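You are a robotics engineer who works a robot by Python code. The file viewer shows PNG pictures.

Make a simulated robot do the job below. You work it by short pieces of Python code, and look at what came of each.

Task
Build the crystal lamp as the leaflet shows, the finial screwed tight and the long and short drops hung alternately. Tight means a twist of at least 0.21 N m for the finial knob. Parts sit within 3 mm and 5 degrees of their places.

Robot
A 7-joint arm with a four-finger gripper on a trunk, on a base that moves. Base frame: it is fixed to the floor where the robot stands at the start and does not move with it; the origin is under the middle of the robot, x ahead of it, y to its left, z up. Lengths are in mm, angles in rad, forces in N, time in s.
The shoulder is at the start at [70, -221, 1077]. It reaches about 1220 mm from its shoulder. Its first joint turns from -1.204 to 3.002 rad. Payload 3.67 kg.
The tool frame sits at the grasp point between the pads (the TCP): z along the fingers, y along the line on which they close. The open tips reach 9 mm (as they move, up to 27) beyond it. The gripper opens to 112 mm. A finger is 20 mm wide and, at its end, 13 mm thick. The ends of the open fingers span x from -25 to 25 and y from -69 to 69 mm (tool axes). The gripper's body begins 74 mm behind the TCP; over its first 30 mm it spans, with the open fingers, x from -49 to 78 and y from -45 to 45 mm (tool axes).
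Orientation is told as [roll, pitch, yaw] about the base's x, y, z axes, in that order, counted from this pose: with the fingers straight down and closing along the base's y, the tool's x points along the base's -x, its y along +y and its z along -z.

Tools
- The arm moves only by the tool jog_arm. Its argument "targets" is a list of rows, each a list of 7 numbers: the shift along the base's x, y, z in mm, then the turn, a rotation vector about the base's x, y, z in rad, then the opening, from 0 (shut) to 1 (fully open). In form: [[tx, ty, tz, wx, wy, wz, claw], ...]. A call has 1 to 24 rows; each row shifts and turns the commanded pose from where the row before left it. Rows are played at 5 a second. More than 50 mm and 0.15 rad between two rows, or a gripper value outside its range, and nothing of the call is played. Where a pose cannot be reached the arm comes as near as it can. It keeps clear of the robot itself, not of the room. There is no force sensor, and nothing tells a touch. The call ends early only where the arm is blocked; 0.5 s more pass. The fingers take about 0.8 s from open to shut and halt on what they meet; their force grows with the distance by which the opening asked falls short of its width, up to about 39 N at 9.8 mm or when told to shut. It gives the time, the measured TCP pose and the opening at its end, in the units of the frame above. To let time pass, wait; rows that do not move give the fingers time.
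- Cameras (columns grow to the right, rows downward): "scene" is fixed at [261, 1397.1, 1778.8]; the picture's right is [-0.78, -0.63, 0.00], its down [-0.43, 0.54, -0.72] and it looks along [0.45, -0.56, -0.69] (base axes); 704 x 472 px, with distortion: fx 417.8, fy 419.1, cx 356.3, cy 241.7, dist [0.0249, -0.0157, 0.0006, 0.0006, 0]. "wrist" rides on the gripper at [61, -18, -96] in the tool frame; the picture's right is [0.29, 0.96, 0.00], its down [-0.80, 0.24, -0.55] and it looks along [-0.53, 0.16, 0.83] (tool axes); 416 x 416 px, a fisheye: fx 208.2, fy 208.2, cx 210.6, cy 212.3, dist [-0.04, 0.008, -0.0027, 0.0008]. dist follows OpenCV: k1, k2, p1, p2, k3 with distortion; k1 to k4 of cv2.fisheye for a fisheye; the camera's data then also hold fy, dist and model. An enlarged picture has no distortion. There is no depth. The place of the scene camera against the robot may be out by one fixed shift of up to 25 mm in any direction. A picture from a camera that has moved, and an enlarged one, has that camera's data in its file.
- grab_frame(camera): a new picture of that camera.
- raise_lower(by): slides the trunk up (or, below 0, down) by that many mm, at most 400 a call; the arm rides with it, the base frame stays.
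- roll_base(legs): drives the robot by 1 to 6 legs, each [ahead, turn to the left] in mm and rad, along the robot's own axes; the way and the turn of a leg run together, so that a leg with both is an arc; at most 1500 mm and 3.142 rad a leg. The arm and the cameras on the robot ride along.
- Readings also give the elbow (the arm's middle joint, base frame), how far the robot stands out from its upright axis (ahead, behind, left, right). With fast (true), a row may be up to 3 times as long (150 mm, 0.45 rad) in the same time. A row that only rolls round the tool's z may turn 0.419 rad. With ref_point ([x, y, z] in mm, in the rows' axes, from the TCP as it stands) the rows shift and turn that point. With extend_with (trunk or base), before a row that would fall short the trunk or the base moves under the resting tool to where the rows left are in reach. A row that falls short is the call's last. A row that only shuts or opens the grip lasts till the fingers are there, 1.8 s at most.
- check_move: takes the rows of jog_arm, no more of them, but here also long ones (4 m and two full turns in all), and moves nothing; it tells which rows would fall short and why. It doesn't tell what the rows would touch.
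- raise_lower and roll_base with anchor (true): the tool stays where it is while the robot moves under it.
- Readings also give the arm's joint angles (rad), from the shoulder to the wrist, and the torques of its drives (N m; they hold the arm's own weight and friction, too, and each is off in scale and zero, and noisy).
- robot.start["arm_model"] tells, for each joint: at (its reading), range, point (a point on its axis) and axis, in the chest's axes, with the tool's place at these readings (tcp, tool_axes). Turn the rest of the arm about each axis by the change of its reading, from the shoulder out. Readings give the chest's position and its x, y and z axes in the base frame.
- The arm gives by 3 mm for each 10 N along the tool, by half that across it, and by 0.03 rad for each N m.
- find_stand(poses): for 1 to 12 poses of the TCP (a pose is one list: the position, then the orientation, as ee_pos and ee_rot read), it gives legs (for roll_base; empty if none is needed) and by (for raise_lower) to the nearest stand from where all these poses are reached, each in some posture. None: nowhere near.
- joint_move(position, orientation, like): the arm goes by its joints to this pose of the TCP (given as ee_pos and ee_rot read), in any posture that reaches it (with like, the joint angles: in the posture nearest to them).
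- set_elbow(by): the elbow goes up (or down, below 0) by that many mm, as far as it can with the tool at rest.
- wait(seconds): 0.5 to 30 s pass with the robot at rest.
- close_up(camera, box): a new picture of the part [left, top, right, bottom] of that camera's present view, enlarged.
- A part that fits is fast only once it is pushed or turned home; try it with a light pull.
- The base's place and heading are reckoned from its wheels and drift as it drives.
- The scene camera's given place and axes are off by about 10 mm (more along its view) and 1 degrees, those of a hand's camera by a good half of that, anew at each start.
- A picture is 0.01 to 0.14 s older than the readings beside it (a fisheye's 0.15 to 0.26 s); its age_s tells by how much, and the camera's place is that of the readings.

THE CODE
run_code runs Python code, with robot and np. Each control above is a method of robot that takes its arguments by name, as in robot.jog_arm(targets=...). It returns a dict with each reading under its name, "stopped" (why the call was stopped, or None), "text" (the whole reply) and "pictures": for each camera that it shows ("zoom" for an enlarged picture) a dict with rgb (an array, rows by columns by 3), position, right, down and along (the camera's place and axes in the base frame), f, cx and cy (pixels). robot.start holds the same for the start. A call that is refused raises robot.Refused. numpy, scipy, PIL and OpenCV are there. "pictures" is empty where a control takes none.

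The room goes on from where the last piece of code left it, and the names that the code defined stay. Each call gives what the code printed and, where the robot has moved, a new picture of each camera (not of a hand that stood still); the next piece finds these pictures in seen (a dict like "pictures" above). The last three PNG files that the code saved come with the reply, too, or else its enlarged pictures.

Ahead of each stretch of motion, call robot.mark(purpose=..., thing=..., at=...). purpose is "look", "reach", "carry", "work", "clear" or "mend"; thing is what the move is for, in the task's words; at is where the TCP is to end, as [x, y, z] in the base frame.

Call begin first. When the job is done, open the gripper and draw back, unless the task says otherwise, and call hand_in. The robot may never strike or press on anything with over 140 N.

Request:
begin()

```text
The code runs in /workdir/runs/start0.
t: 0.0
ee_pos: [459.1, 282.0, 1132.6]
ee_rot: [0.0, -0.002, 0.0]
width: 111.9
joint angles: [2.117, 0.023, 1.639, 1.763, 2.121, 1.539, -1.391]
joint torques: [42.67, 8.55, 15.71, -6.46, 0.18, 0.41, 0.41]
elbow: [511.0, -198.7, 1352.8]
trunk travel left (down, up): [-525.0, 315.0]
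robot x, y, heading: [-2.9, 0.1, -0.004]
stands out: [602.0, 280.0, 360.0, 300.0]
chest position: [0.7, 0.2, 1076.3]
chest axes: [[1.0, 0.0, -0.0002], [0.0, 1.0, 0.0001], [0.0002, -0.0001, 1.0]]
at 0 s; pictures: scene, wrist
```

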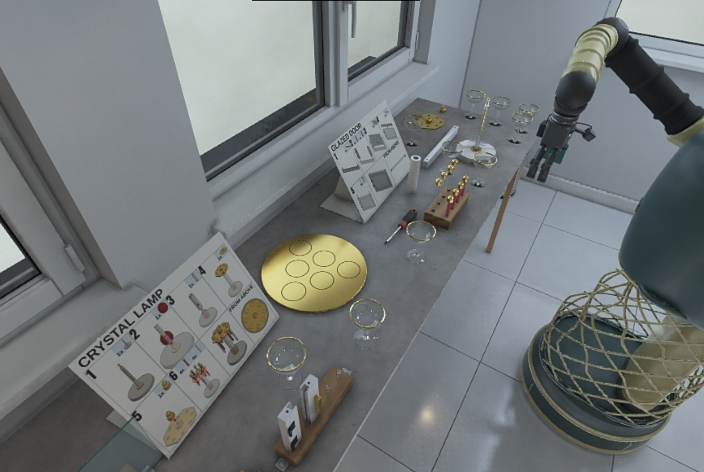

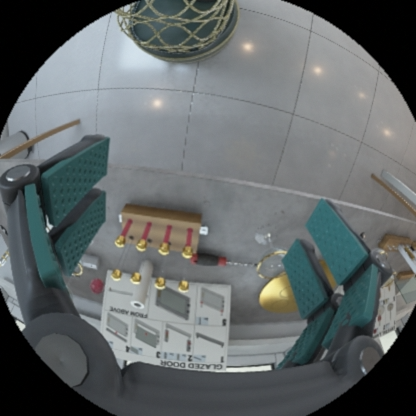

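```python
from PIL import Image
print(robot.start.keys())
for k,v in robot.start.items():
    if k!='pictures': print(k, v)
for c,p in robot.start['pictures'].items():
    print(c,{k:v for k,v in p.items() if k!='rgb'})
def cu(cam,box,name):
    r=robot.close_up(camera=cam,box=box)
    p=r['pictures']['zoom']
    Image.fromarray(p['rgb']).save(name+'.png')
    print(p['rgb'].shape)
    return p
z1=cu('scene',[60,220,290,465],'a')
z2=cu('scene',[390,80,550,240],'b')
z3=cu('scene',[310,90,430,230],'c')
```

```text
dict_keys(['stopped', 'text', 't', 'ee_pos', 'ee_rot', 'width', 'joint angles', 'joint torques', 'elbow', 'trunk travel left (down, up)', 'robot x, y, heading', 'stands out', 'chest position', 'chest axes', 'pictures', 'arm_model'])
stopped None
text t: 0.0
ee_pos: [459.1, 282.0, 1132.6]
ee_rot: [0.0, -0.002, 0.0]
width: 111.9
joint angles: [2.117, 0.023, 1.639, 1.763, 2.121, 1.539, -1.391]
joint torques: [42.67, 8.55, 15.71, -6.46, 0.18, 0.41, 0.41]
elbow: [511.0, -198.7, 1352.8]
trunk travel left (down, up): [-525.0, 315.0]
robot x, y, heading: [-2.9, 0.1, -0.004]
stands out: [602.0, 280.0, 360.0, 300.0]
chest position: [0.7, 0.2, 1076.3]
chest axes: [[1.0, 0.0, -0.0002], [0.0, 1.0, 0.0001], [0.0002, -0.0001, 1.0]]
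t 0.0
ee_pos [459.1, 282.0, 1132.6]
ee_rot [0.0, -0.002, 0.0]
width 111.9
joint angles [2.117, 0.023, 1.639, 1.763, 2.121, 1.539, -1.391]
joint torques [42.67, 8.55, 15.71, -6.46, 0.18, 0.41, 0.41]
elbow [511.0, -198.7, 1352.8]
trunk travel left (down, up) [-525.0, 315.0]
robot x, y, heading [-2.9, 0.1, -0.004]
stands out [602.0, 280.0, 360.0, 300.0]
chest position [0.7, 0.2, 1076.3]
chest axes [[1.0, 0.0, -0.0002], [0.0, 1.0, 0.0001], [0.0002, -0.0001, 1.0]]
arm_model {'at': [2.11743, 0.02234, 1.63799, 1.76191, 2.12145, 1.53955, -1.39103], 'range': [[-1.15192, 2.96706], [-0.40143, 2.56563], [-2.56563, 2.56563], [0.03491, 2.51327], [-2.86234, 2.86234], [-2.00713, 2.00713], [-3.00197, 3.00197]], 'point': [[69.8, -136.1, 0.1], [69.8, -221.4, 0.1], [203.0, -224.9, 81.2], [513.3, -196.5, 273.0], [516.5, -39.3, 287.3], [458.4, 281.8, 277.2], [458.5, 281.8, 222.2]], 'axis': [[0.0, -1.0, 0.0001], [0.52, -0.0001, -0.8542], [0.8539, -0.0222, 0.5199], [-0.5201, -0.0671, 0.8514], [-0.1779, 0.9836, -0.0311], [-0.984, -0.178, -0.0007], [0.0006, 0.0002, -1.0]], 'slides': [False, False, False, False, False, False, False], 'tcp': [458.6, 281.8, 55.7], 'tool_axes': [[-1.0, 0.0009, -0.0006], [0.0009, 1.0, 0.0002], [0.0006, 0.0002, -1.0]]}
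scene {'position': array([ 261. , 1397.1, 1778.8]), 'right': array([-0.7803, -0.6254,  0.    ]), 'down': array([-0.4317,  0.5386, -0.7236]), 'along': array([ 0.4525, -0.5646, -0.6903]), 'f': 417.8, 'cx': 356.3, 'cy': 241.7, 'fy': 419.1, 'dist': array([ 0.0249, -0.0157,  0.0006,  0.0006,  0.    ]), 'model': 'radial', 'age_s': 0.027}
wrist {'position': array([ 398.8,  263.2, 1229.6]), 'right': array([-2.867e-01,  9.581e-01, -6.000e-04]), 'down': array([0.7974, 0.2389, 0.5541]), 'along': array([ 0.531 ,  0.1584, -0.8325]), 'f': 208.2, 'cx': 210.6, 'cy': 212.3, 'fy': 208.2, 'dist': array([-0.04  ,  0.008 , -0.0027,  0.0008]), 'model': 'fisheye', 'age_s': 0.214}
(474, 704, 3)
(474, 704, 3)
(474, 704, 3)
at 0 s; pictures: a.png, b.png, c.png
```

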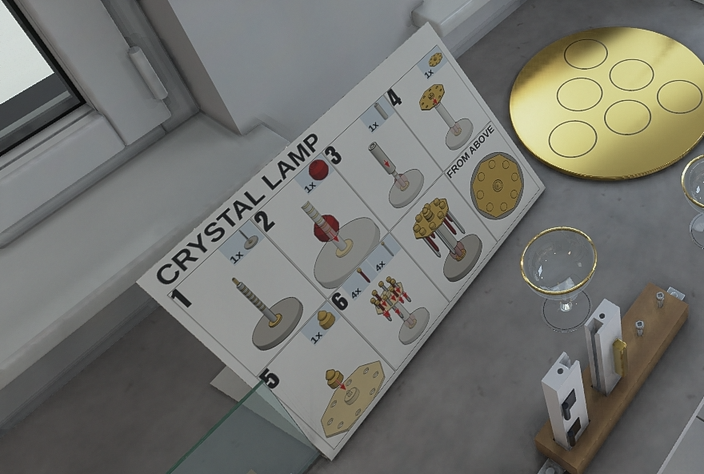

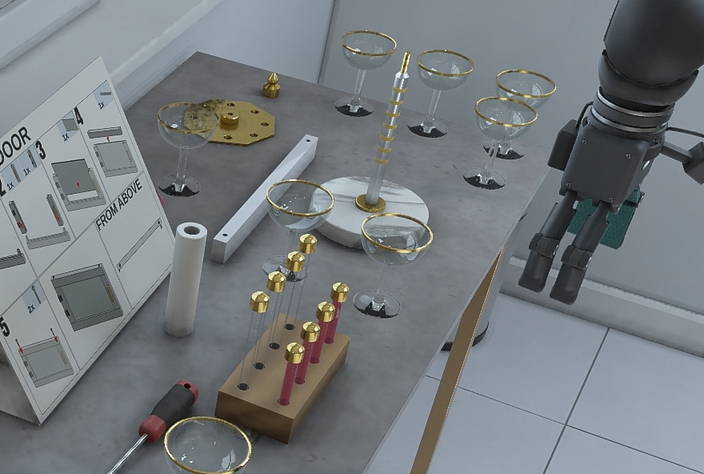

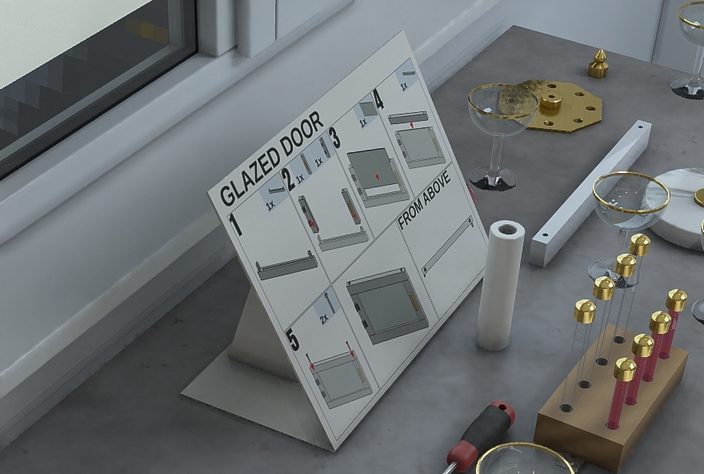

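```python
z1=cu('scene',[110,280,220,390],'a')
z2=cu('scene',[180,240,290,370],'b')
z3=cu('scene',[130,350,240,460],'c')
```

```text
(474, 704, 3)
(474, 704, 3)
(474, 704, 3)
at 0 s; pictures: a.png, b.png, c.png
```

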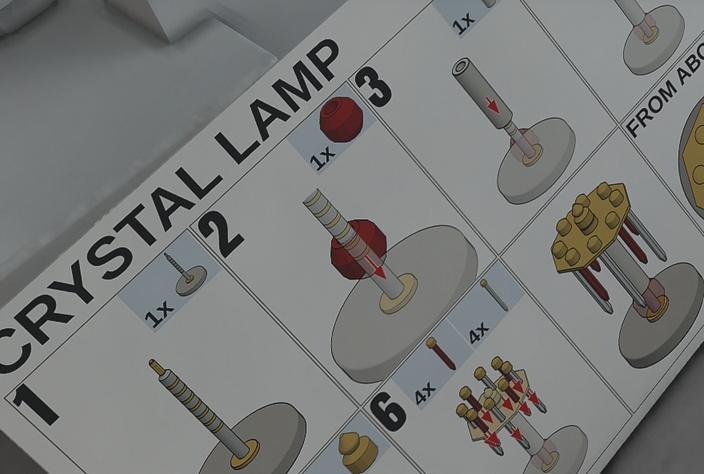

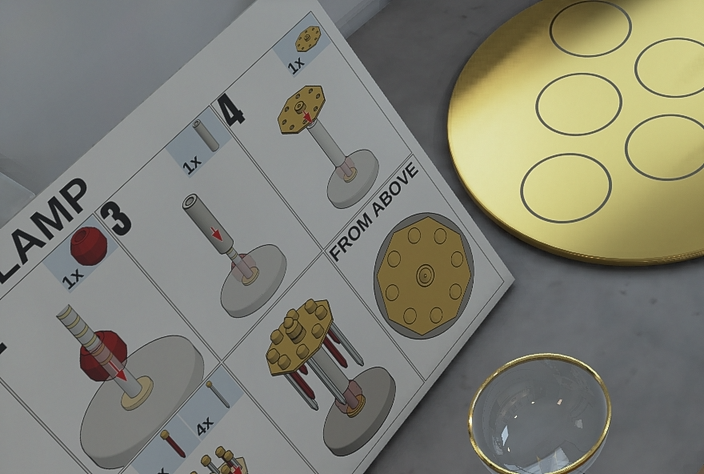

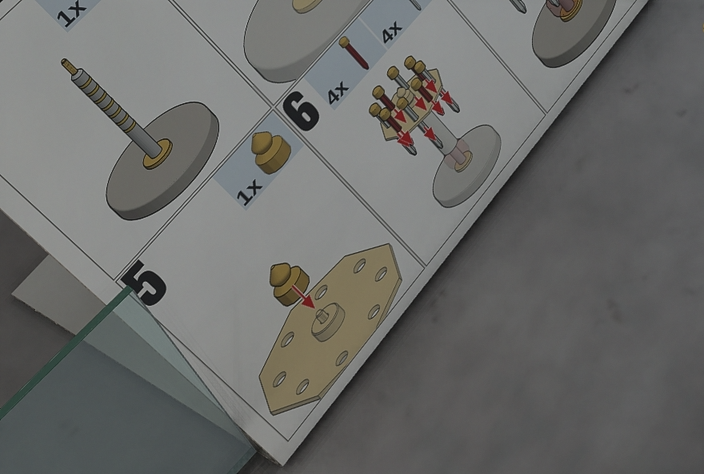

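```python
z1=cu('scene',[400,85,490,150],'a')
z2=cu('wrist',[40,180,220,340],'b')
z3=cu('scene',[440,85,540,185],'c')
```

```text
(474, 704, 3)
(416, 416, 3)
(474, 704, 3)
at 0 s; pictures: a.png, b.png, c.png
```

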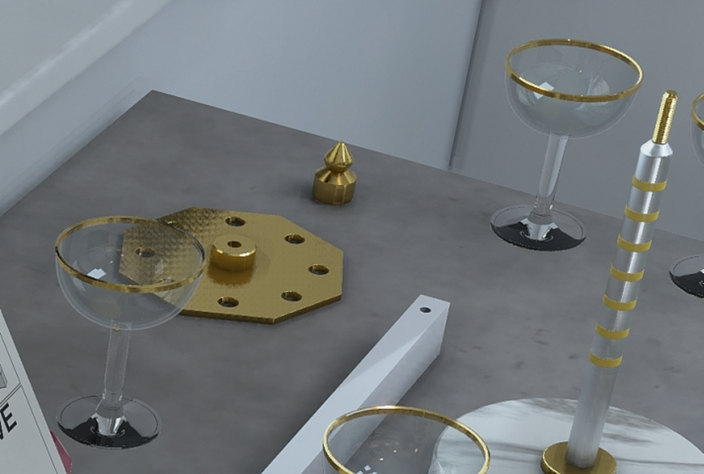

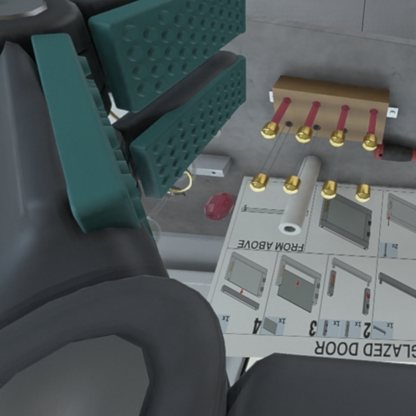

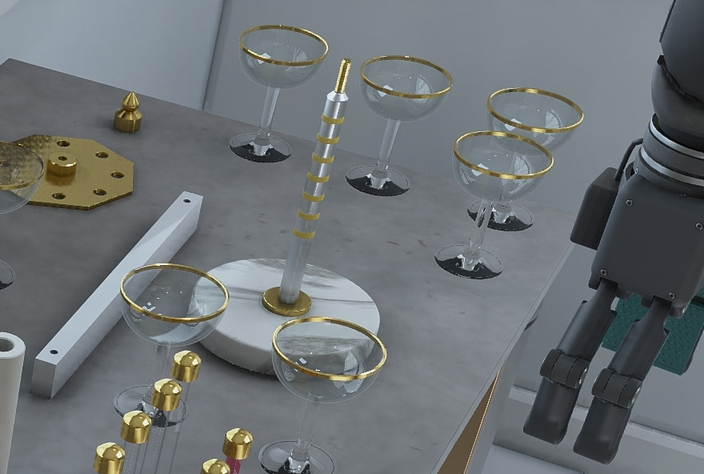

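```python
import cv2
from scipy.spatial.transform import Rotation as Rot
from scipy.optimize import least_squares
from PIL import ImageDraw
np.set_printoptions(precision=3,suppress=True,linewidth=150)
def Rc(p): return np.stack([p['right'],p['down'],p['along']],1).astype(float)
def Kof(p): return np.array([[p['f'],0,p['cx']],[0,p.get('fy',p['f']),p['cy']],[0,0,1.]])
def ray(p,u,v):
    K=Kof(p); m=p.get('model')
    pt=np.array([[[u,v]]],float)
    if m=='fisheye':
        x=(u-K[0,2])/K[0,0]; y=(v-K[1,2])/K[1,1]; td=np.hypot(x,y); k=p['dist']; t=td
        for i in range(30): t=td/(1+k[0]*t**2+k[1]*t**4+k[2]*t**6+k[3]*t**8)
        d=np.array([x/max(td,1e-9)*np.sin(t),y/max(td,1e-9)*np.sin(t),np.cos(t)])
    elif m=='radial':
        x,y=cv2.undistortPoints(pt,K,np.array(p['dist'],float))[0,0]; d=np.array([x,y,1])
    else:
        d=np.array([(u-K[0,2])/K[0,0],(v-K[1,2])/K[1,1],1])
    d=Rc(p)@d
    return np.array(p['position'],float),d/np.linalg.norm(d)
def proj(p,P):
    P=np.atleast_2d(np.array(P,float)); K=Kof(p); m=p.get('model')
    c=(P-p['position'])@np.linalg.inv(Rc(p)).T
    if m=='fisheye':
        r=np.hypot(c[:,0],c[:,1]); t=np.arctan2(r,c[:,2]); k=p['dist']
        td=t*(1+k[0]*t**2+k[1]*t**4+k[2]*t**6+k[3]*t**8)
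        x=c[:,0]/np.maximum(r,1e-9)*td; y=c[:,1]/np.maximum(r,1e-9)*td
    else:
        x=c[:,0]/c[:,2]; y=c[:,1]/c[:,2]
        if m=='radial':
            k1,k2,p1,p2,k3=p['dist']; r2=x*x+y*y; s=1+k1*r2+k2*r2**2+k3*r2**3
            x,y=x*s+2*p1*x*y+p2*(r2+2*x*x), y*s+p1*(r2+2*y*y)+2*p2*x*y
    return np.stack([K[0,0]*x+K[0,2],K[1,1]*y+K[1,2]],1)
def tri(obs):
    A=np.zeros((3,3));b=np.zeros(3);rs=[]
    for p,u,v in obs:
        o,d=ray(p,u,v); M=np.eye(3)-np.outer(d,d); A+=M;b+=M@o; rs.append((o,d))
    X=np.linalg.solve(A,b)
    return X,[round(float(np.linalg.norm(np.cross(X-o,d))),2) for o,d in rs]
def onz(p,u,v,z):
    o,d=ray(p,u,v); return o+d*(z-o[2])/d[2]
print({k:v for k,v in z2.items() if k!='rgb'})
S0=robot.start['pictures']['scene']; W0=robot.start['pictures']['wrist']
zw=cu('wrist',[100,190,220,310],'a')
zs=cu('scene',[395,145,490,235],'b')
zw2=cu('wrist',[0,200,130,330],'c')
```

```text
{'position': array([ 398.8,  263.2, 1229.6]), 'right': array([-0.287,  0.958, -0.001]), 'down': array([0.797, 0.239, 0.554]), 'along': array([ 0.531,  0.158, -0.833]), 'f': 278.5, 'cx': 401.0, 'cy': 87.5, 'age_s': 0.214}
(416, 416, 3)
(474, 704, 3)
(416, 416, 3)
at 0 s; pictures: a.png, b.png, c.png
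```

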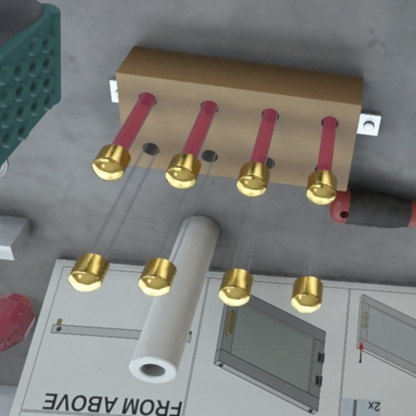

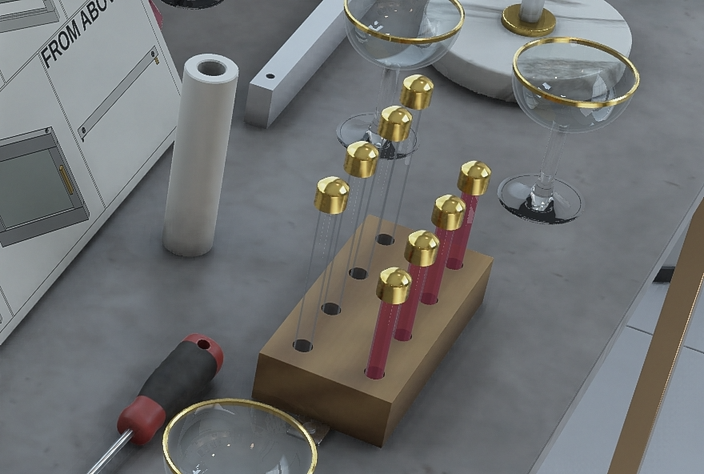

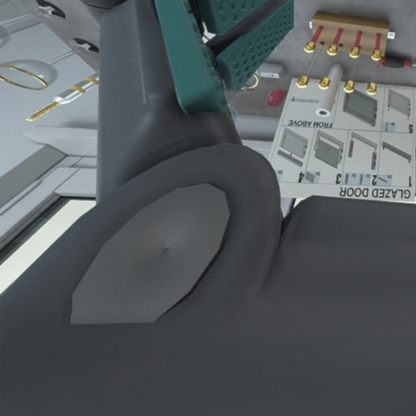

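```python
pairs={
'red0':((475,176),(110,163)),'red1':((449,211),(182,172)),'red2':((421,247),(253,180)),'red3':((393,285),(321,188)),
'clr0':((417,91),(88,273)),'clr1':((396,123),(157,278)),'clr2':((361,158),(235,288)),'clr3':((332,194),(307,295)),
'sleevetop':((211,67),(154,369)),
'holeR0':((455,264),(147,100)),'holeR3':((375,373),(329,122)),'holeC0':((385,239),(150,149)),'holeC1':((358,273),(209,156)),
'sdhole':((203,343),(343,214)),
}
for k,(a,b) in pairs.items():
    print(k,*tri([(zs,*a),(zw,*b)]))
```

```text
red0 [747.787 150.115 890.244] [7.33, 7.33]
red1 [739.603 203.705 893.205] [6.37, 6.37]
red2 [731.808 256.802 895.684] [4.85, 4.85]
red3 [723.868 308.528 898.035] [3.99, 3.99]
clr0 [796.737 161.451 949.161] [10.2, 10.2]
clr1 [786.737 209.414 951.129] [9.25, 9.25]
clr2 [781.979 264.682 952.852] [7.7, 7.7]
clr3 [773.603 316.428 955.17 ] [6.45, 6.45]
sleevetop [927.827 214.933 941.664] [9.2, 9.2]
holeR0 [748.313 149.783 810.738] [5.54, 5.54]
holeR3 [723.849 307.087 819.769] [1.7, 1.7]
holeC0 [801.484 157.758 813.925] [6.24, 6.24]
holeC1 [793.365 210.846 816.886] [4.88, 4.88]
sdhole [834.378 348.561 817.397] [3.05, 3.05]
at 0 s; pictures: none, as the robot has not moved
```

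```python
za=cu('scene',[400,85,490,150],'a')
zc=cu('scene',[440,85,540,185],'c')
for z in (775,790):
    print('z',z)
    for k,(p,u,v) in {'finial':(za,334,196),'plate':(za,233,265),'g_plate':(za,109,422),'g1':(za,537,227),'corner':(za,152,91),'bar_end':(za,428,350),
     'lampbase':(zc,287,325),'g2':(zc,378,181),'g3':(zc,501,214),'g4':(zc,468,261),'g5':(zc,150,405),'g6':(zs,540,198),'barend2':(zs,258,118),'sleeve':(zs,188,243),'corner2':(zc,577,213),'edge':(zs,704,185),'edge2':(zs,535,470),'leafcorner':(S0,362,222),'leaf2':(zs,176,145)}.items():
        print(k,onz(p,u,v,z))
print('bead',onz(W0,97,286,800), 'sleeve',onz(zw,203,230,780))
```

```text
(474, 704, 3)
(474, 704, 3)
z 775
finial [1175.436 -450.933  775.   ]
plate [1177.839 -320.423  775.   ]
g_plate [1130.694  -95.683  775.   ]
g1 [1042.474 -498.636  775.   ]
corner [1365.813 -512.233  775.   ]
bar_end [1018.14  -301.479  775.   ]
lampbase [ 856.928 -197.863  775.   ]
g2 [ 911.869 -508.782  775.   ]
g3 [ 784.736 -522.751  775.   ]
g4 [ 772.724 -414.212  775.   ]
g5 [890.661  -1.898 775.   ]
g6 [749.483  -5.731 775.   ]
barend2 [978.042  36.606 775.   ]
sleeve [929.856 212.685 775.   ]
corner2 [ 725.536 -572.801  775.   ]
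edge [ 657.855 -101.198  775.   ]
edge2 [609.094 279.13  775.   ]
leafcorner [967.863 481.764 775.   ]
leaf2 [1008.579  110.064  775.   ]
z 790
finial [1161.771 -423.318  790.   ]
plate [1164.138 -294.758  790.   ]
g_plate [1117.698  -73.376  790.   ]
g1 [1030.796 -470.308  790.   ]
corner [1349.303 -483.701  790.   ]
bar_end [1006.826 -276.097  790.   ]
lampbase [ 848.023 -174.029  790.   ]
g2 [ 902.143 -480.302  790.   ]
g3 [ 776.91  -494.062  790.   ]
g4 [ 765.077 -387.146  790.   ]
g5 [881.252  19.007 790.   ]
g6 [742.184  15.232 790.   ]
barend2 [967.327  56.936 790.   ]
sleeve [919.861 230.384 790.   ]
corner2 [ 718.594 -543.365  790.   ]
edge [651.925 -78.808 790.   ]
edge2 [603.892 295.836 790.   ]
leafcorner [957.3   495.442 790.   ]
leaf2 [997.408 129.296 790.   ]
bead [1157.765    0.312  800.   ] sleeve [948.735 211.666 780.   ]
at 0 s; pictures: a.png, c.png
```

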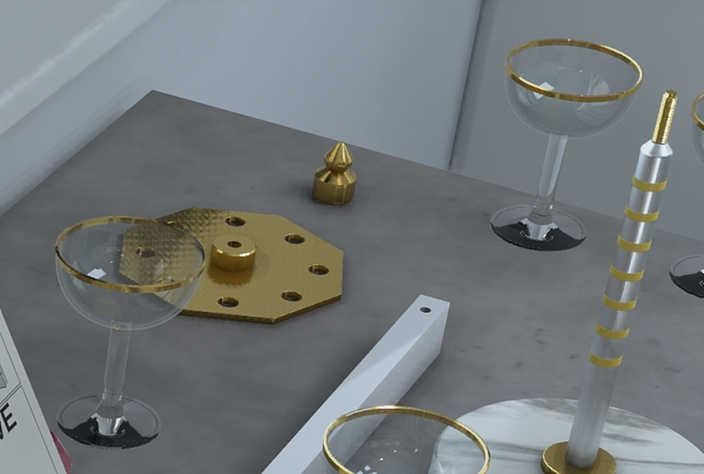

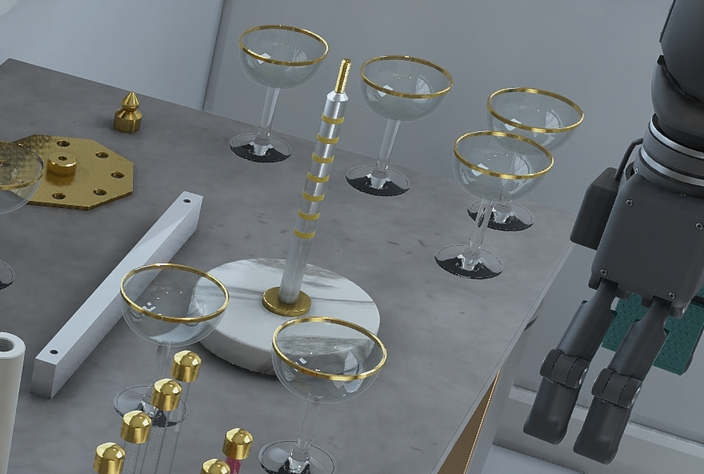

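```python
def atxy(p,u,v,xy):
    o,d=ray(p,u,v); t=((np.array(xy[:2])-o[:2])@d[:2])/(d[:2]@d[:2]); return o+d*t
T=775
col=onz(zc,287,300,T+30); print('collar',col)
for k,(u,v) in {'tip':(346,60),'shoulder':(339,92),'shoulder2':(337,98),'ring1':(332,120),'ring7':(305,235)}.items(): print(k,atxy(zc,u,v,col))
def size(p,a,b,P):
    o,d1=ray(p,*a);o,d2=ray(p,*b); return np.linalg.norm(d1-d2)*np.linalg.norm(np.array(P)-o)
print('base dia',size(zc,(192,305),(380,320),col),'rod',size(za,(634,183),(667,187),[850,-190,1000]),'thread',size(za,(657,115),(672,117),[850,-190,1040]))
print('plate',size(za,(122,250),(343,275),[1178,-320,T]),'hub',size(za,(211,255),(256,258),[1178,-320,T]),'finial',size(za,(313,190),(355,193),[1175,-450,T]), atxy(za,341,143,[1175,-451]))
print('glass rim',size(za,(55,250),(208,262),[1130,-96,T+130]),atxy(za,131,255,[1130.7,-95.7]))
print('sleeve',size(zs,(184,66),(238,70),[930,213,940]),size(zs,(197,66),(226,69),[930,213,940]))
print('cap',size(zs,(376,285),(411,290),[724,308,898]),'drop',size(zs,(371,340),(391,343),[724,308,850]))
print('bead',tri([(zs,156,16),(zw,20,330)]), tri([(za,62,455),(W0,97,286)]))
zl=cu('scene',[310,90,430,230],'c')
print('leaf top right',tri([(zl,403,31),(W0,102,375)]), 'leaf bottom right',tri([(zl,490,260),(zw,57,260)]),'top left',tri([(zl,208,192),(W0,227,378)]))
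r=robot.find_stand(poses=[[1175,-450,800,0,0,0],[1178,-320,800,0,0,0],[1090,20,800,0,0,0],[930,213,930,0,0,0],[724,308,900,0,0,0],[857,-198,1200,0,0,0],[857,-198,1050,0,0,0]])
print(r['text'])
```

```text
collar [ 858.997 -189.164  805.   ]
tip [ 855.253 -190.566 1036.411]
shoulder [ 855.057 -190.639 1008.025]
shoulder2 [ 855.542 -190.458 1002.545]
ring1 [ 855.552 -190.454  982.528]
ring7 [ 856.296 -190.177  872.241]
base dia 168.6069662454104 rod 17.958865323003476 thread 8.053909377248939
plate 149.53457690917207 hub 30.265028312749916 finial 29.121058892197233 [1176.005 -450.503  814.246]
glass rim 91.846422831364 [1128.222  -97.138  889.236]
sleeve 37.75437947402456 20.3418865443132
cap 22.456393081022313 drop 13.147669200730249
bead (array([1074.652,   50.674,  847.424]), [7.08, 7.08]) (array([1090.467,   25.372,  831.044]), [6.69, 6.69])
(474, 704, 3)
leaf top right (array([1105.114,  151.096, 1127.387]), [43.57, 43.57]) leaf bottom right (array([1034.396,   61.068,  778.927]), [10.37, 10.37]) top left (array([1072.934,  529.779, 1091.308]), [18.9, 18.9])
legs: [[0.0, -0.244], [309.2, 0.0], [0.0, 0.244]]
by: 0.0
at 0 s; pictures: scene, wrist, c.png
```

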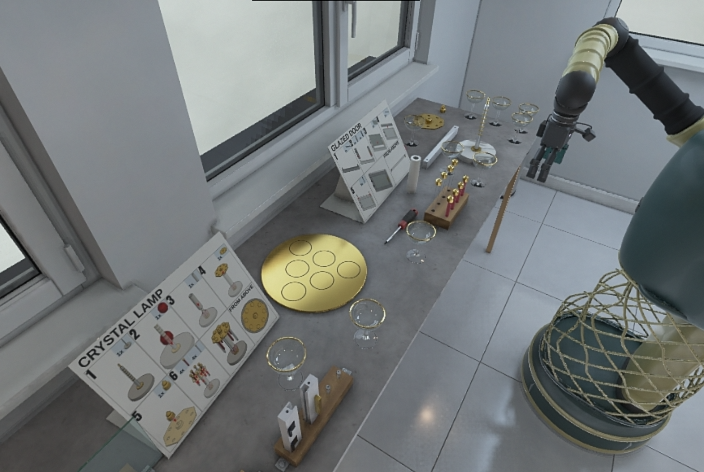

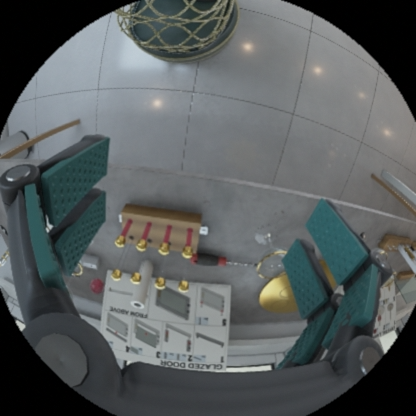

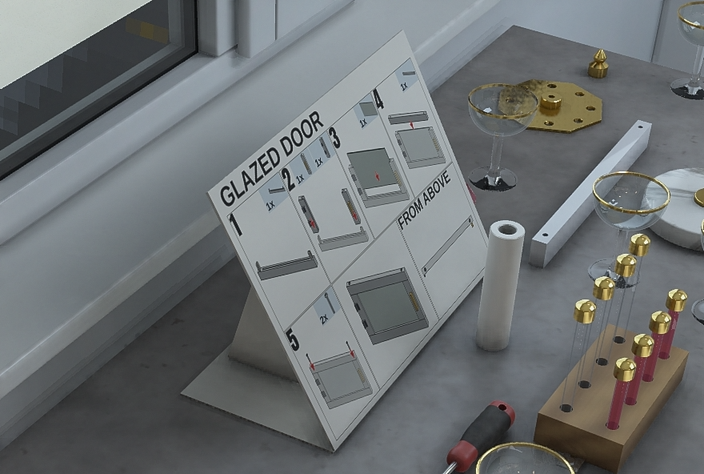

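```python
zg=cu('scene',[505,95,615,195],'a')
def Rrpy(rpy): return Rot.from_euler('xyz',rpy).as_matrix()@np.diag([-1.,1,-1])
def pose(r): return np.array(r['ee_pos'],float),Rrpy(r['ee_rot'])
p0,R0=pose(robot.start)
im=Image.fromarray(zg['rgb']).resize((1408,948),Image.LANCZOS); d=ImageDraw.Draw(im)
def dl(d,p,A,B,c,s=2):
    q=proj(p,[A,B])*s+(s-1)/2; d.line([tuple(q[0]),tuple(q[1])],fill=c)
for z in (0,-74,-104,-166,-221):
    dl(d,zg,p0+R0@[-49,0,z],p0+R0@[78,0,z],'red'); dl(d,zg,p0+R0@[0,-45,z],p0+R0@[0,45,z],'lime')
dl(d,zg,p0,p0+R0@[0,0,-221],'blue')
q=proj(zg,p0+R0@[61,-18,-96])[0]*2; d.ellipse([q[0]-4,q[1]-4,q[0]+4,q[1]+4],outline='yellow')
im.save('a.png')
Image.fromarray(seen['wrist']['rgb']).resize((1040,1040),Image.LANCZOS).save('b.png')
```

```text
(474, 704, 3)
at 0 s; pictures: a.png, b.png
```

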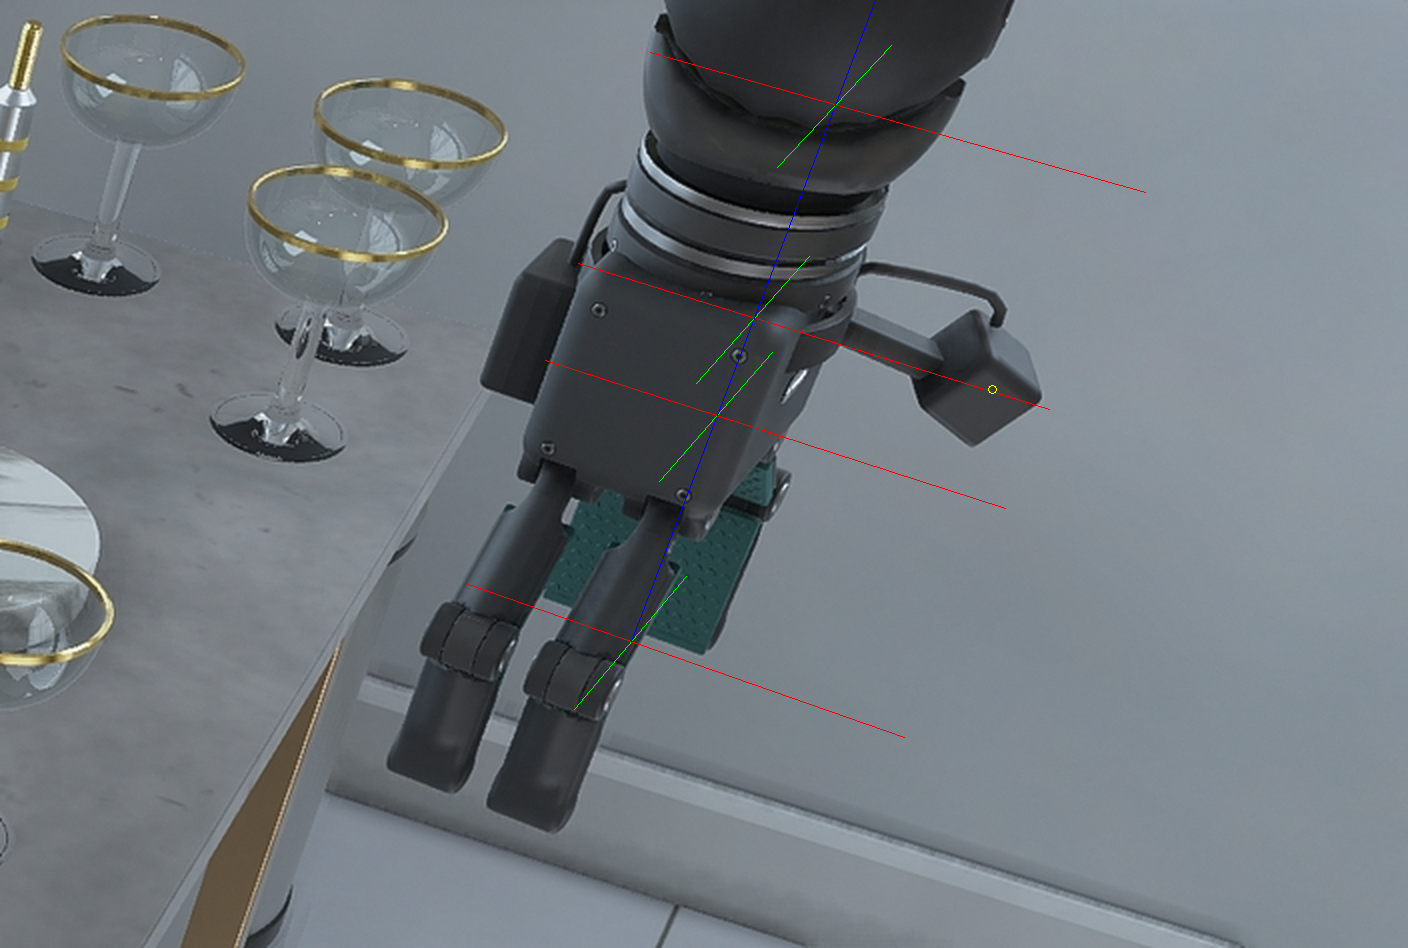

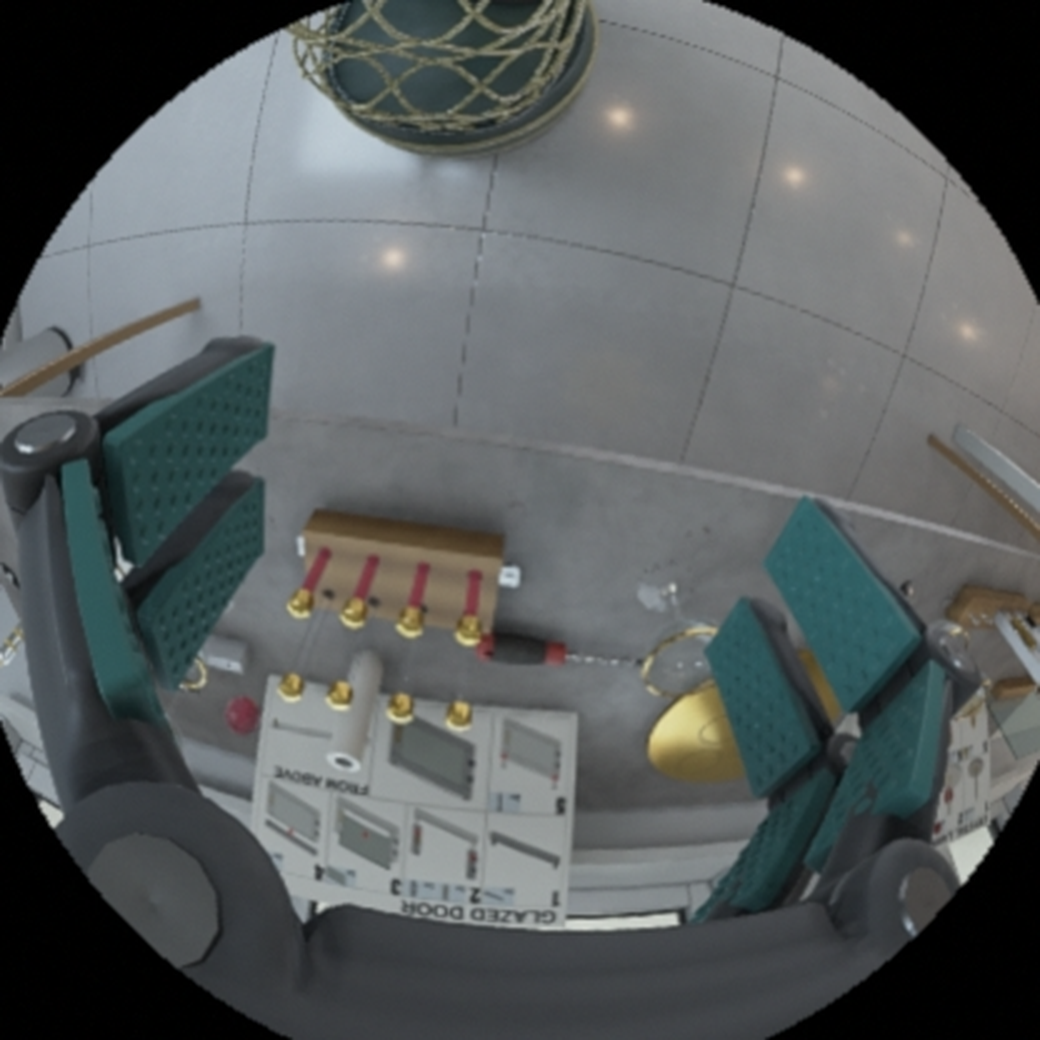

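```python
AM=robot.start['arm_model']
q0=np.array(AM['at']);PT=np.array(AM['point']);AX=np.array(AM['axis']);AX/=np.linalg.norm(AX,axis=1)[:,None];RG=np.array(AM['range'])
def fk(q,chest):
    R=np.eye(3);t=np.zeros(3);pts=[]
    for i in range(7):
        pts.append(R@PT[i]+t+chest)
        Ri=Rot.from_rotvec(AX[i]*(q[i]-q0[i])).as_matrix(); ti=PT[i]-Ri@PT[i]
        t=R@ti+t;R=R@Ri
    return R@np.array(AM['tcp'])+t+chest,R@np.array(AM['tool_axes']).T,np.array(pts)
def ik(P,R,qs,chest,w=0.5):
    def f(q):
        p,r,_=fk(q,chest); return np.r_[p-P,200*Rot.from_matrix(r@R.T).as_rotvec(),w*(q-qs)]
    s=least_squares(f,np.clip(qs,RG[:,0]+1e-3,RG[:,1]-1e-3),bounds=(RG[:,0],RG[:,1]))
    return s.x,np.linalg.norm(s.fun[:6])
def Rz(a): return Rot.from_rotvec([0,0,a]).as_matrix()
def Ry(a): return Rot.from_rotvec([0,a,0]).as_matrix()
D0=np.diag([-1.,1,-1])
def Rtool(az,tilt,roll):
    # fingers lean toward azimuth az by tilt; roll about own axis (0: camera on the near/lower side)
    return Rz(az)@Ry(-tilt)@Rz(roll)@D0
rad=np.radians
for bx in (200,240):
  chest=np.array([bx,0,1076.3]); q=q0.copy(); print('bx',bx)
  for k,P,R in [('mid',[850,100,1130],Rtool(0,0.3,-1.5)),('bead hi',[1000,10,1000],Rtool(.2,rad(50),-np.pi)),('bead',[1125,10,805],Rtool(.2,rad(50),-np.pi)),('lamp hi',[857,-195,1070],Rtool(0,rad(50),-np.pi)),('lamp lo',[857,-195,835],Rtool(0,rad(50),-np.pi)),
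   ('sleeve',[930,213,935],Rtool(0,0,-2)),('sl hi',[857,-195,1200],Rtool(0,0,-2)),('plate',[1178,-320,805],Rtool(0,0,-2)),('finial',[1175,-450,805],Rtool(0,0,-2)),('drop',[724,308,910],Rtool(0,0,-1.5))]:
    q,e=ik(np.array(P,float),R,q,chest); print(k,q,round(e,1),fk(q,chest)[2][3].round())
```

```text
bx 200
mid [ 2.256  0.345  1.331  1.847  1.897  1.38  -0.215] 0.0 [ 663. -364. 1387.]
bead hi [1.757 0.609 1.489 2.004 0.876 1.252 1.348] 0.0 [ 710. -489. 1156.]
bead [1.524 0.505 1.383 1.664 0.647 0.981 1.328] 0.0 [ 741. -442. 1048.]
lamp hi [1.886 1.047 1.57  2.383 1.025 1.447 1.37 ] 0.0 [ 547. -653. 1167.]
lamp lo [1.533 1.044 1.353 2.405 0.485 1.326 1.566] 0.0 [ 562. -653. 1058.]
sleeve [1.552 0.105 1.754 1.46  1.532 1.748 0.208] 0.0 [ 791. -240. 1073.]
sl hi [ 1.884  0.791  1.862  1.795  1.93   2.007 -0.024] 0.0 [ 638. -566. 1207.]
plate [ 1.508  0.582  1.588  0.99   1.536  1.528 -0.733] 0.0 [ 723. -477. 1048.]
finial [ 1.506  0.672  1.592  0.886  1.544  1.525 -0.927] 0.0 [ 699. -516. 1050.]
drop [ 1.641 -0.031  1.615  1.745  1.647  1.6    0.136] 0.0 [ 787. -169. 1115.]
bx 240
mid [ 2.291  0.355  1.34   1.927  1.919  1.37  -0.151] 0.0 [ 691. -369. 1400.]
bead hi [1.782 0.625 1.474 2.096 0.873 1.292 1.414] 0.0 [ 744. -496. 1166.]
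bead [1.542 0.534 1.354 1.77  0.615 1.029 1.4  ] 0.0 [ 775. -456. 1055.]
lamp hi [1.922 1.074 1.564 2.466 1.051 1.479 1.418] 0.0 [ 573. -661. 1173.]
lamp lo [1.547 1.066 1.316 2.49  0.456 1.373 1.61 ] 0.0 [ 592. -660. 1060.]
sleeve [1.553 0.125 1.747 1.565 1.552 1.745 0.294] 0.0 [ 830. -251. 1074.]
sl hi [1.888 0.826 1.887 1.886 1.98  2.007 0.045] 0.0 [ 665. -580. 1205.]
plate [ 1.502  0.671  1.591  1.167  1.53   1.529 -0.646] 0.0 [ 739. -516. 1048.]
finial [ 1.5    0.773  1.595  1.077  1.538  1.525 -0.838] 0.0 [ 707. -559. 1049.]
drop [ 1.643 -0.044  1.62   1.814  1.652  1.598  0.219] 0.0 [ 826. -162. 1116.]
at 0 s; pictures: none, as the robot has not moved
```

```python
LOG=[]  # wrist pictures with the tool pose they were taken from
cur={}
def upd(r):
    global cur
    cur=r; return r
def snap(name,box=None):
    r=robot.grab_frame(camera='wrist') if box is None else robot.close_up(camera='wrist',box=box)
    p=r['pictures']['wrist' if box is None else 'zoom']
    return p,r
robot.mark(purpose='reach',thing='red bead',at=[670,282,1132])
r=upd(robot.roll_base(legs=[[210,0]]))
print(r['text'])
r=robot.grab_frame(camera='wrist'); print(r['text']); print(r.keys()); print({k:v for k,v in r['pictures']['wrist'].items() if k!='rgb'})
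```

```text
t: 1.7
ee_pos: [667.6, 281.1, 1132.9]
ee_rot: [0.0, -0.003, 0.0]
width: 111.9
joint angles: [2.117, 0.023, 1.639, 1.761, 2.122, 1.539, -1.391]
joint torques: [41.37, 8.54, 14.92, -6.88, 0.09, 0.34, 0.47]
elbow: [726.3, -194.9, 1351.6]
trunk travel left (down, up): [-525.0, 315.0]
robot x, y, heading: [211.4, -2.5, -0.001]
stands out: [600.0, 280.0, 360.0, 300.0]
chest position: [209.1, -0.5, 1076.9]
chest axes: [[1.0, 0.0007, 0.0009], [-0.0007, 1.0, 0.0001], [-0.0009, -0.0001, 1.0]]
taken
dict_keys(['stopped', 'text', 'taken', 'pictures'])
{'position': array([ 606. ,  263.9, 1229.1]), 'right': array([-0.287,  0.958,  0.   ]), 'down': array([0.797, 0.239, 0.555]), 'along': array([ 0.532,  0.159, -0.832]), 'f': 208.2, 'cx': 210.6, 'cy': 212.3, 'fy': 208.2, 'dist': array([-0.04 ,  0.008, -0.003,  0.001]), 'model': 'fisheye', 'age_s': 0.198}
at 2 s; pictures: scene, wrist
```

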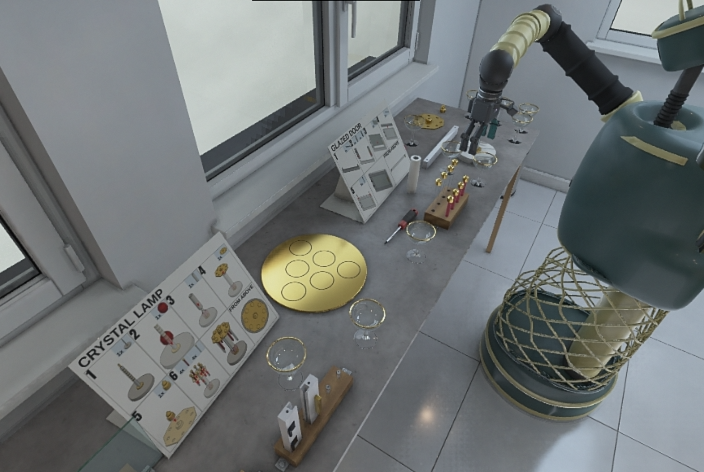

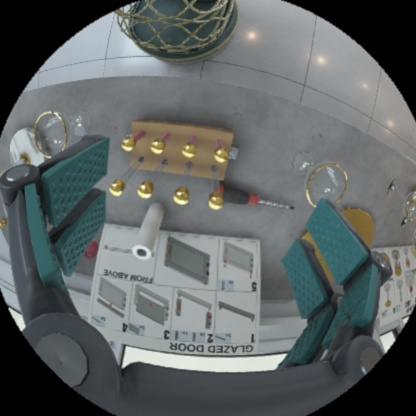

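```python
import time,pickle
VIEWS=[]
def view(name,tiles=True,step=80,lim=(8,408,8,328)):
    t0=time.time()
    w=robot.grab_frame(camera='wrist')['pictures']['wrist']
    V={'name':name,'w':w,'r':{k:v for k,v in cur.items() if k!='pictures'},'tiles':[]}
    if tiles:
        for y in range(lim[2],lim[3],step):
            for x in range(lim[0],lim[1],step):
                if np.hypot(x+step/2-210,y+step/2-212)>200: continue
                try: V['tiles'].append(robot.close_up(camera='wrist',box=[x,y,x+step,y+step])['pictures']['zoom'])
                except robot.Refused as e: print('ref',x,y,e)
    VIEWS.append(V); print('view',len(VIEWS)-1,name,len(V['tiles']),round(time.time()-t0,1))
    return V
def zoomat(V,P,half=35,cam='wrist'):
    u,v=proj(V['w'],P)[0]
    b=[int(round(u-half)),int(round(v-half)),int(round(u+half)),int(round(v+half))]
    b=[max(b[0],0),max(b[1],0),min(b[2],416),min(b[3],416)]
    z=robot.close_up(camera='wrist',box=b)['pictures']['zoom']; V['tiles'].append(z); return z
def mosaic(V,scale=3):
    w=V['w'];N=416*scale
    if not hasattr(mosaic,'c'): mosaic.c={}
    if scale not in mosaic.c:
        g=(np.arange(N)+.5)/scale-.5; u,v=np.meshgrid(g,g)
        x=(u-w['cx'])/w['f'];y=(v-w['cy'])/w['fy'];td=np.hypot(x,y)+1e-9;k=w['dist'];t=td.copy()
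        for i in range(12): t=td/(1+k[0]*t**2+k[1]*t**4+k[2]*t**6+k[3]*t**8)
        mosaic.c[scale]=(x/td*np.tan(np.minimum(t,1.5)),y/td*np.tan(np.minimum(t,1.5)))
    X,Y=mosaic.c[scale]
    out=cv2.resize(w['rgb'],(N,N),interpolation=cv2.INTER_CUBIC)
    for z in sorted(V['tiles'],key=lambda z:z['f']):
        mu=(X*z['f']+z['cx']).astype('f4');mv=(Y*z['f']+z['cy']).astype('f4')
        m=(mu>0)&(mu<415)&(mv>0)&(mv<415)
        out[m]=cv2.remap(z['rgb'],mu,mv,cv2.INTER_LINEAR)[m]
    return out
V=view('after drive')
Image.fromarray(mosaic(V)).save('a.png')
print([ (round(z['f']),round(z['cx']),round(z['cy'])) for z in V['tiles']])
print(V['tiles'][0]['position'],V['tiles'][5]['position'],V['w']['position'],[repr(x) for x in V['w']['along']])
```

```text
view 0 after drive 18 16.6
[(219, 469, 469), (426, 217, 711), (215, -46, 461), (220, 471, 471), (684, 559, 566), (851, 221, 600), (698, -125, 569), (219, -54, 470), (434, 711, 224), (856, 594, 229), (1049, 222, 231), (879, -160, 230), (463, -298, 224), (214, 459, -43), (711, 565, -122), (887, 221, -154), (736, -136, -129), (214, -42, -42)]
[ 606.   263.9 1229.1] [ 606.   263.9 1229.1] [ 606.   263.9 1229.1] ['np.float64(0.5321)', 'np.float64(0.1594)', 'np.float64(-0.8316)']
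at 2 s; pictures: a.png
```

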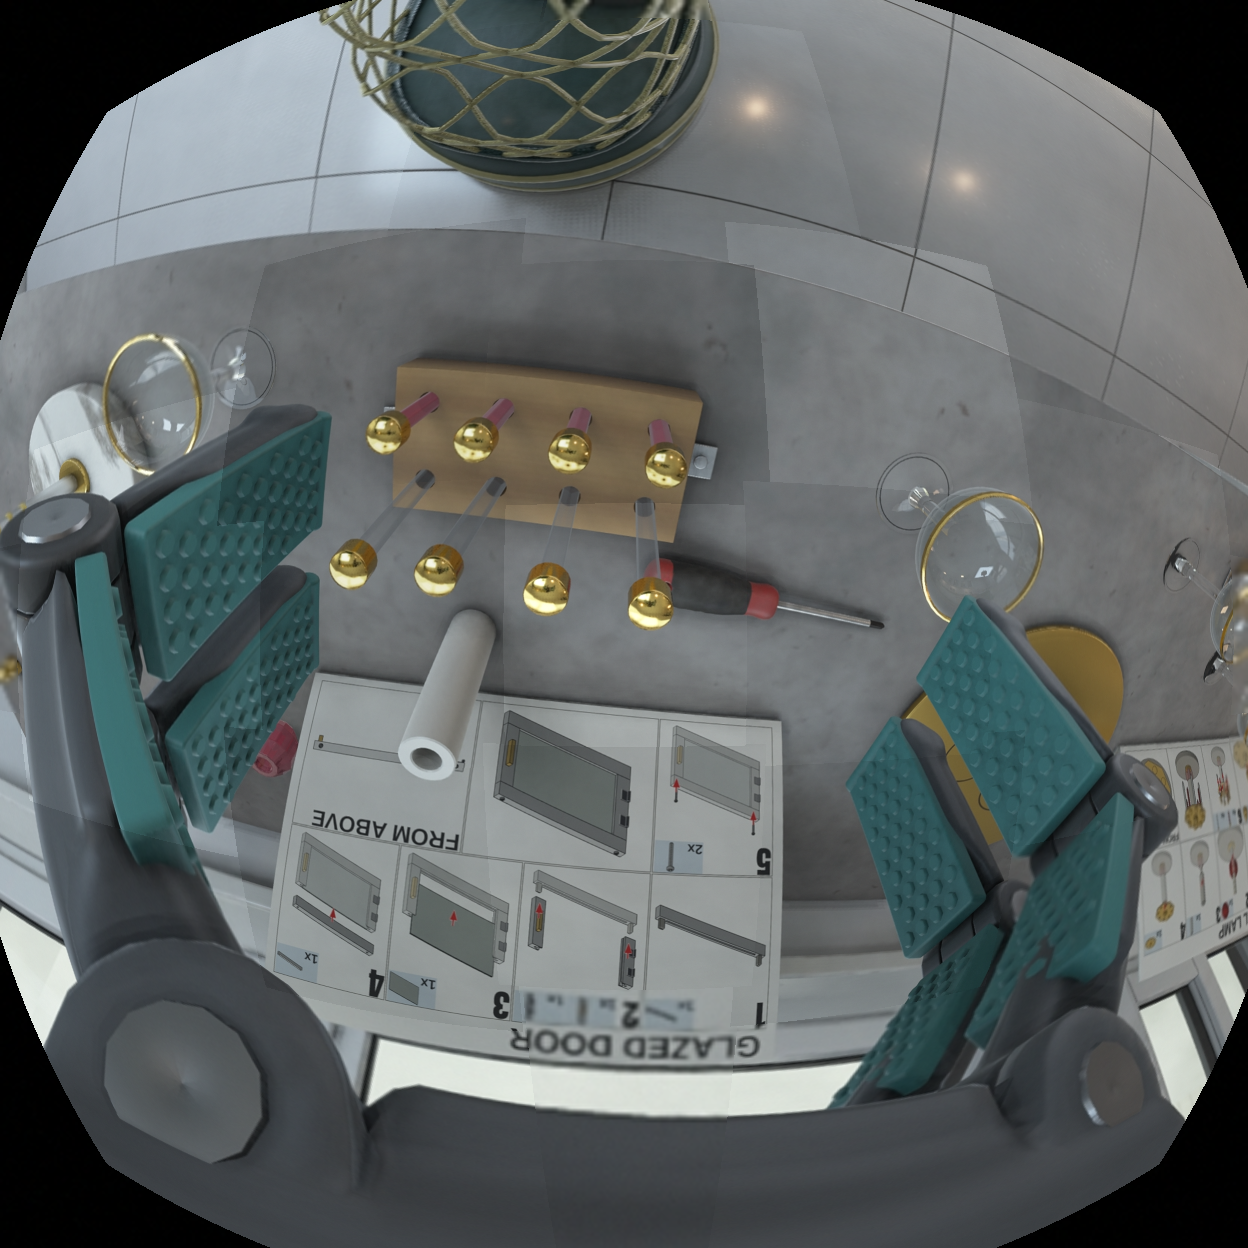

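```python
from scipy.spatial.transform import Slerp
CMD={'p':pose(cur)[0],'R':Rtool(0,0,0),'c':1.0}
def rows_for(wps,start=None):
    # wps: list of (P,R,claw,step); straight pieces, rows within the limits
    p,R,c=(CMD['p'],CMD['R'],CMD['c']) if start is None else start
    rows=[]
    for w in wps:
        P=p if w[0] is None else np.array(w[0],float); Q=R if w[1] is None else w[1]
        C=c if len(w)<3 or w[2] is None else w[2]; st=w[3] if len(w)>3 else 46
        rv=Rot.from_matrix(Q@R.T).as_rotvec()
        n=int(max(1,np.ceil(np.linalg.norm(P-p)/st-1e-9),np.ceil(np.linalg.norm(rv)/0.145)))
        for i in range(n): rows.append([*map(float,(P-p)/n),*map(float,rv/n),float(c+(C-c)*(i+1)/n)])
        p,R,c=P,Q,C
    return rows,(p,R,c)
def show(r):
    p,R=pose(r)
    print('t',r['t'],'pos',p,'rot',r['ee_rot'],'w',r['width'],'stopped',r['stopped'])
    print('  meas-cmd',p-CMD['p'],Rot.from_matrix(R@CMD['R'].T).as_rotvec(),'q',r['joint angles'],'elbow',r['elbow'],'chest',r['chest position'])
    print('  tau',r['joint torques'])
def play(rows,end,**kw):
    assert len(rows)<=24,len(rows)
    r=upd(robot.jog_arm(targets=rows,**kw))
    CMD['p'],CMD['R'],CMD['c']=end
    show(r)
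    if r['stopped'] or 'short' in r['text']: print(r['text'])
    return r
def go(*wps,**kw):
    rows,end=rows_for(wps); print(len(rows),'rows'); return play(rows,end,**kw)
def chk(*wps):
    rows,end=rows_for(wps); print(len(rows),'rows',robot.check_move(targets=rows)['text'])
W1=([830,110,1125],Rtool(0,0.3,-np.pi/2),1.0)
chk(W1)
robot.mark(purpose='reach',thing='red bead',at=W1[0])
r=go(W1)
V=view('way1')
Image.fromarray(mosaic(V)).save('a.png')
```

```text
11 rows every row is in reach
11 rows
t 4.3 pos [ 831.7  109.6 1123.7] rot [0.293, 0.002, -1.57] w 111.9 stopped None
  meas-cmd [ 1.7 -0.4 -1.3] [0.002 0.007 0.001] q [2.325, 0.319, 1.279, 1.897, 1.95, 1.314, -0.105] elbow [656.0, -350.5, 1416.8] chest [209.6, -0.6, 1076.8]
  tau [43.54, 1.1, 13.84, -8.43, -0.15, 0.42, 0.37]
view 1 way1 18 11.8
at 4 s; pictures: scene, wrist, a.png
```

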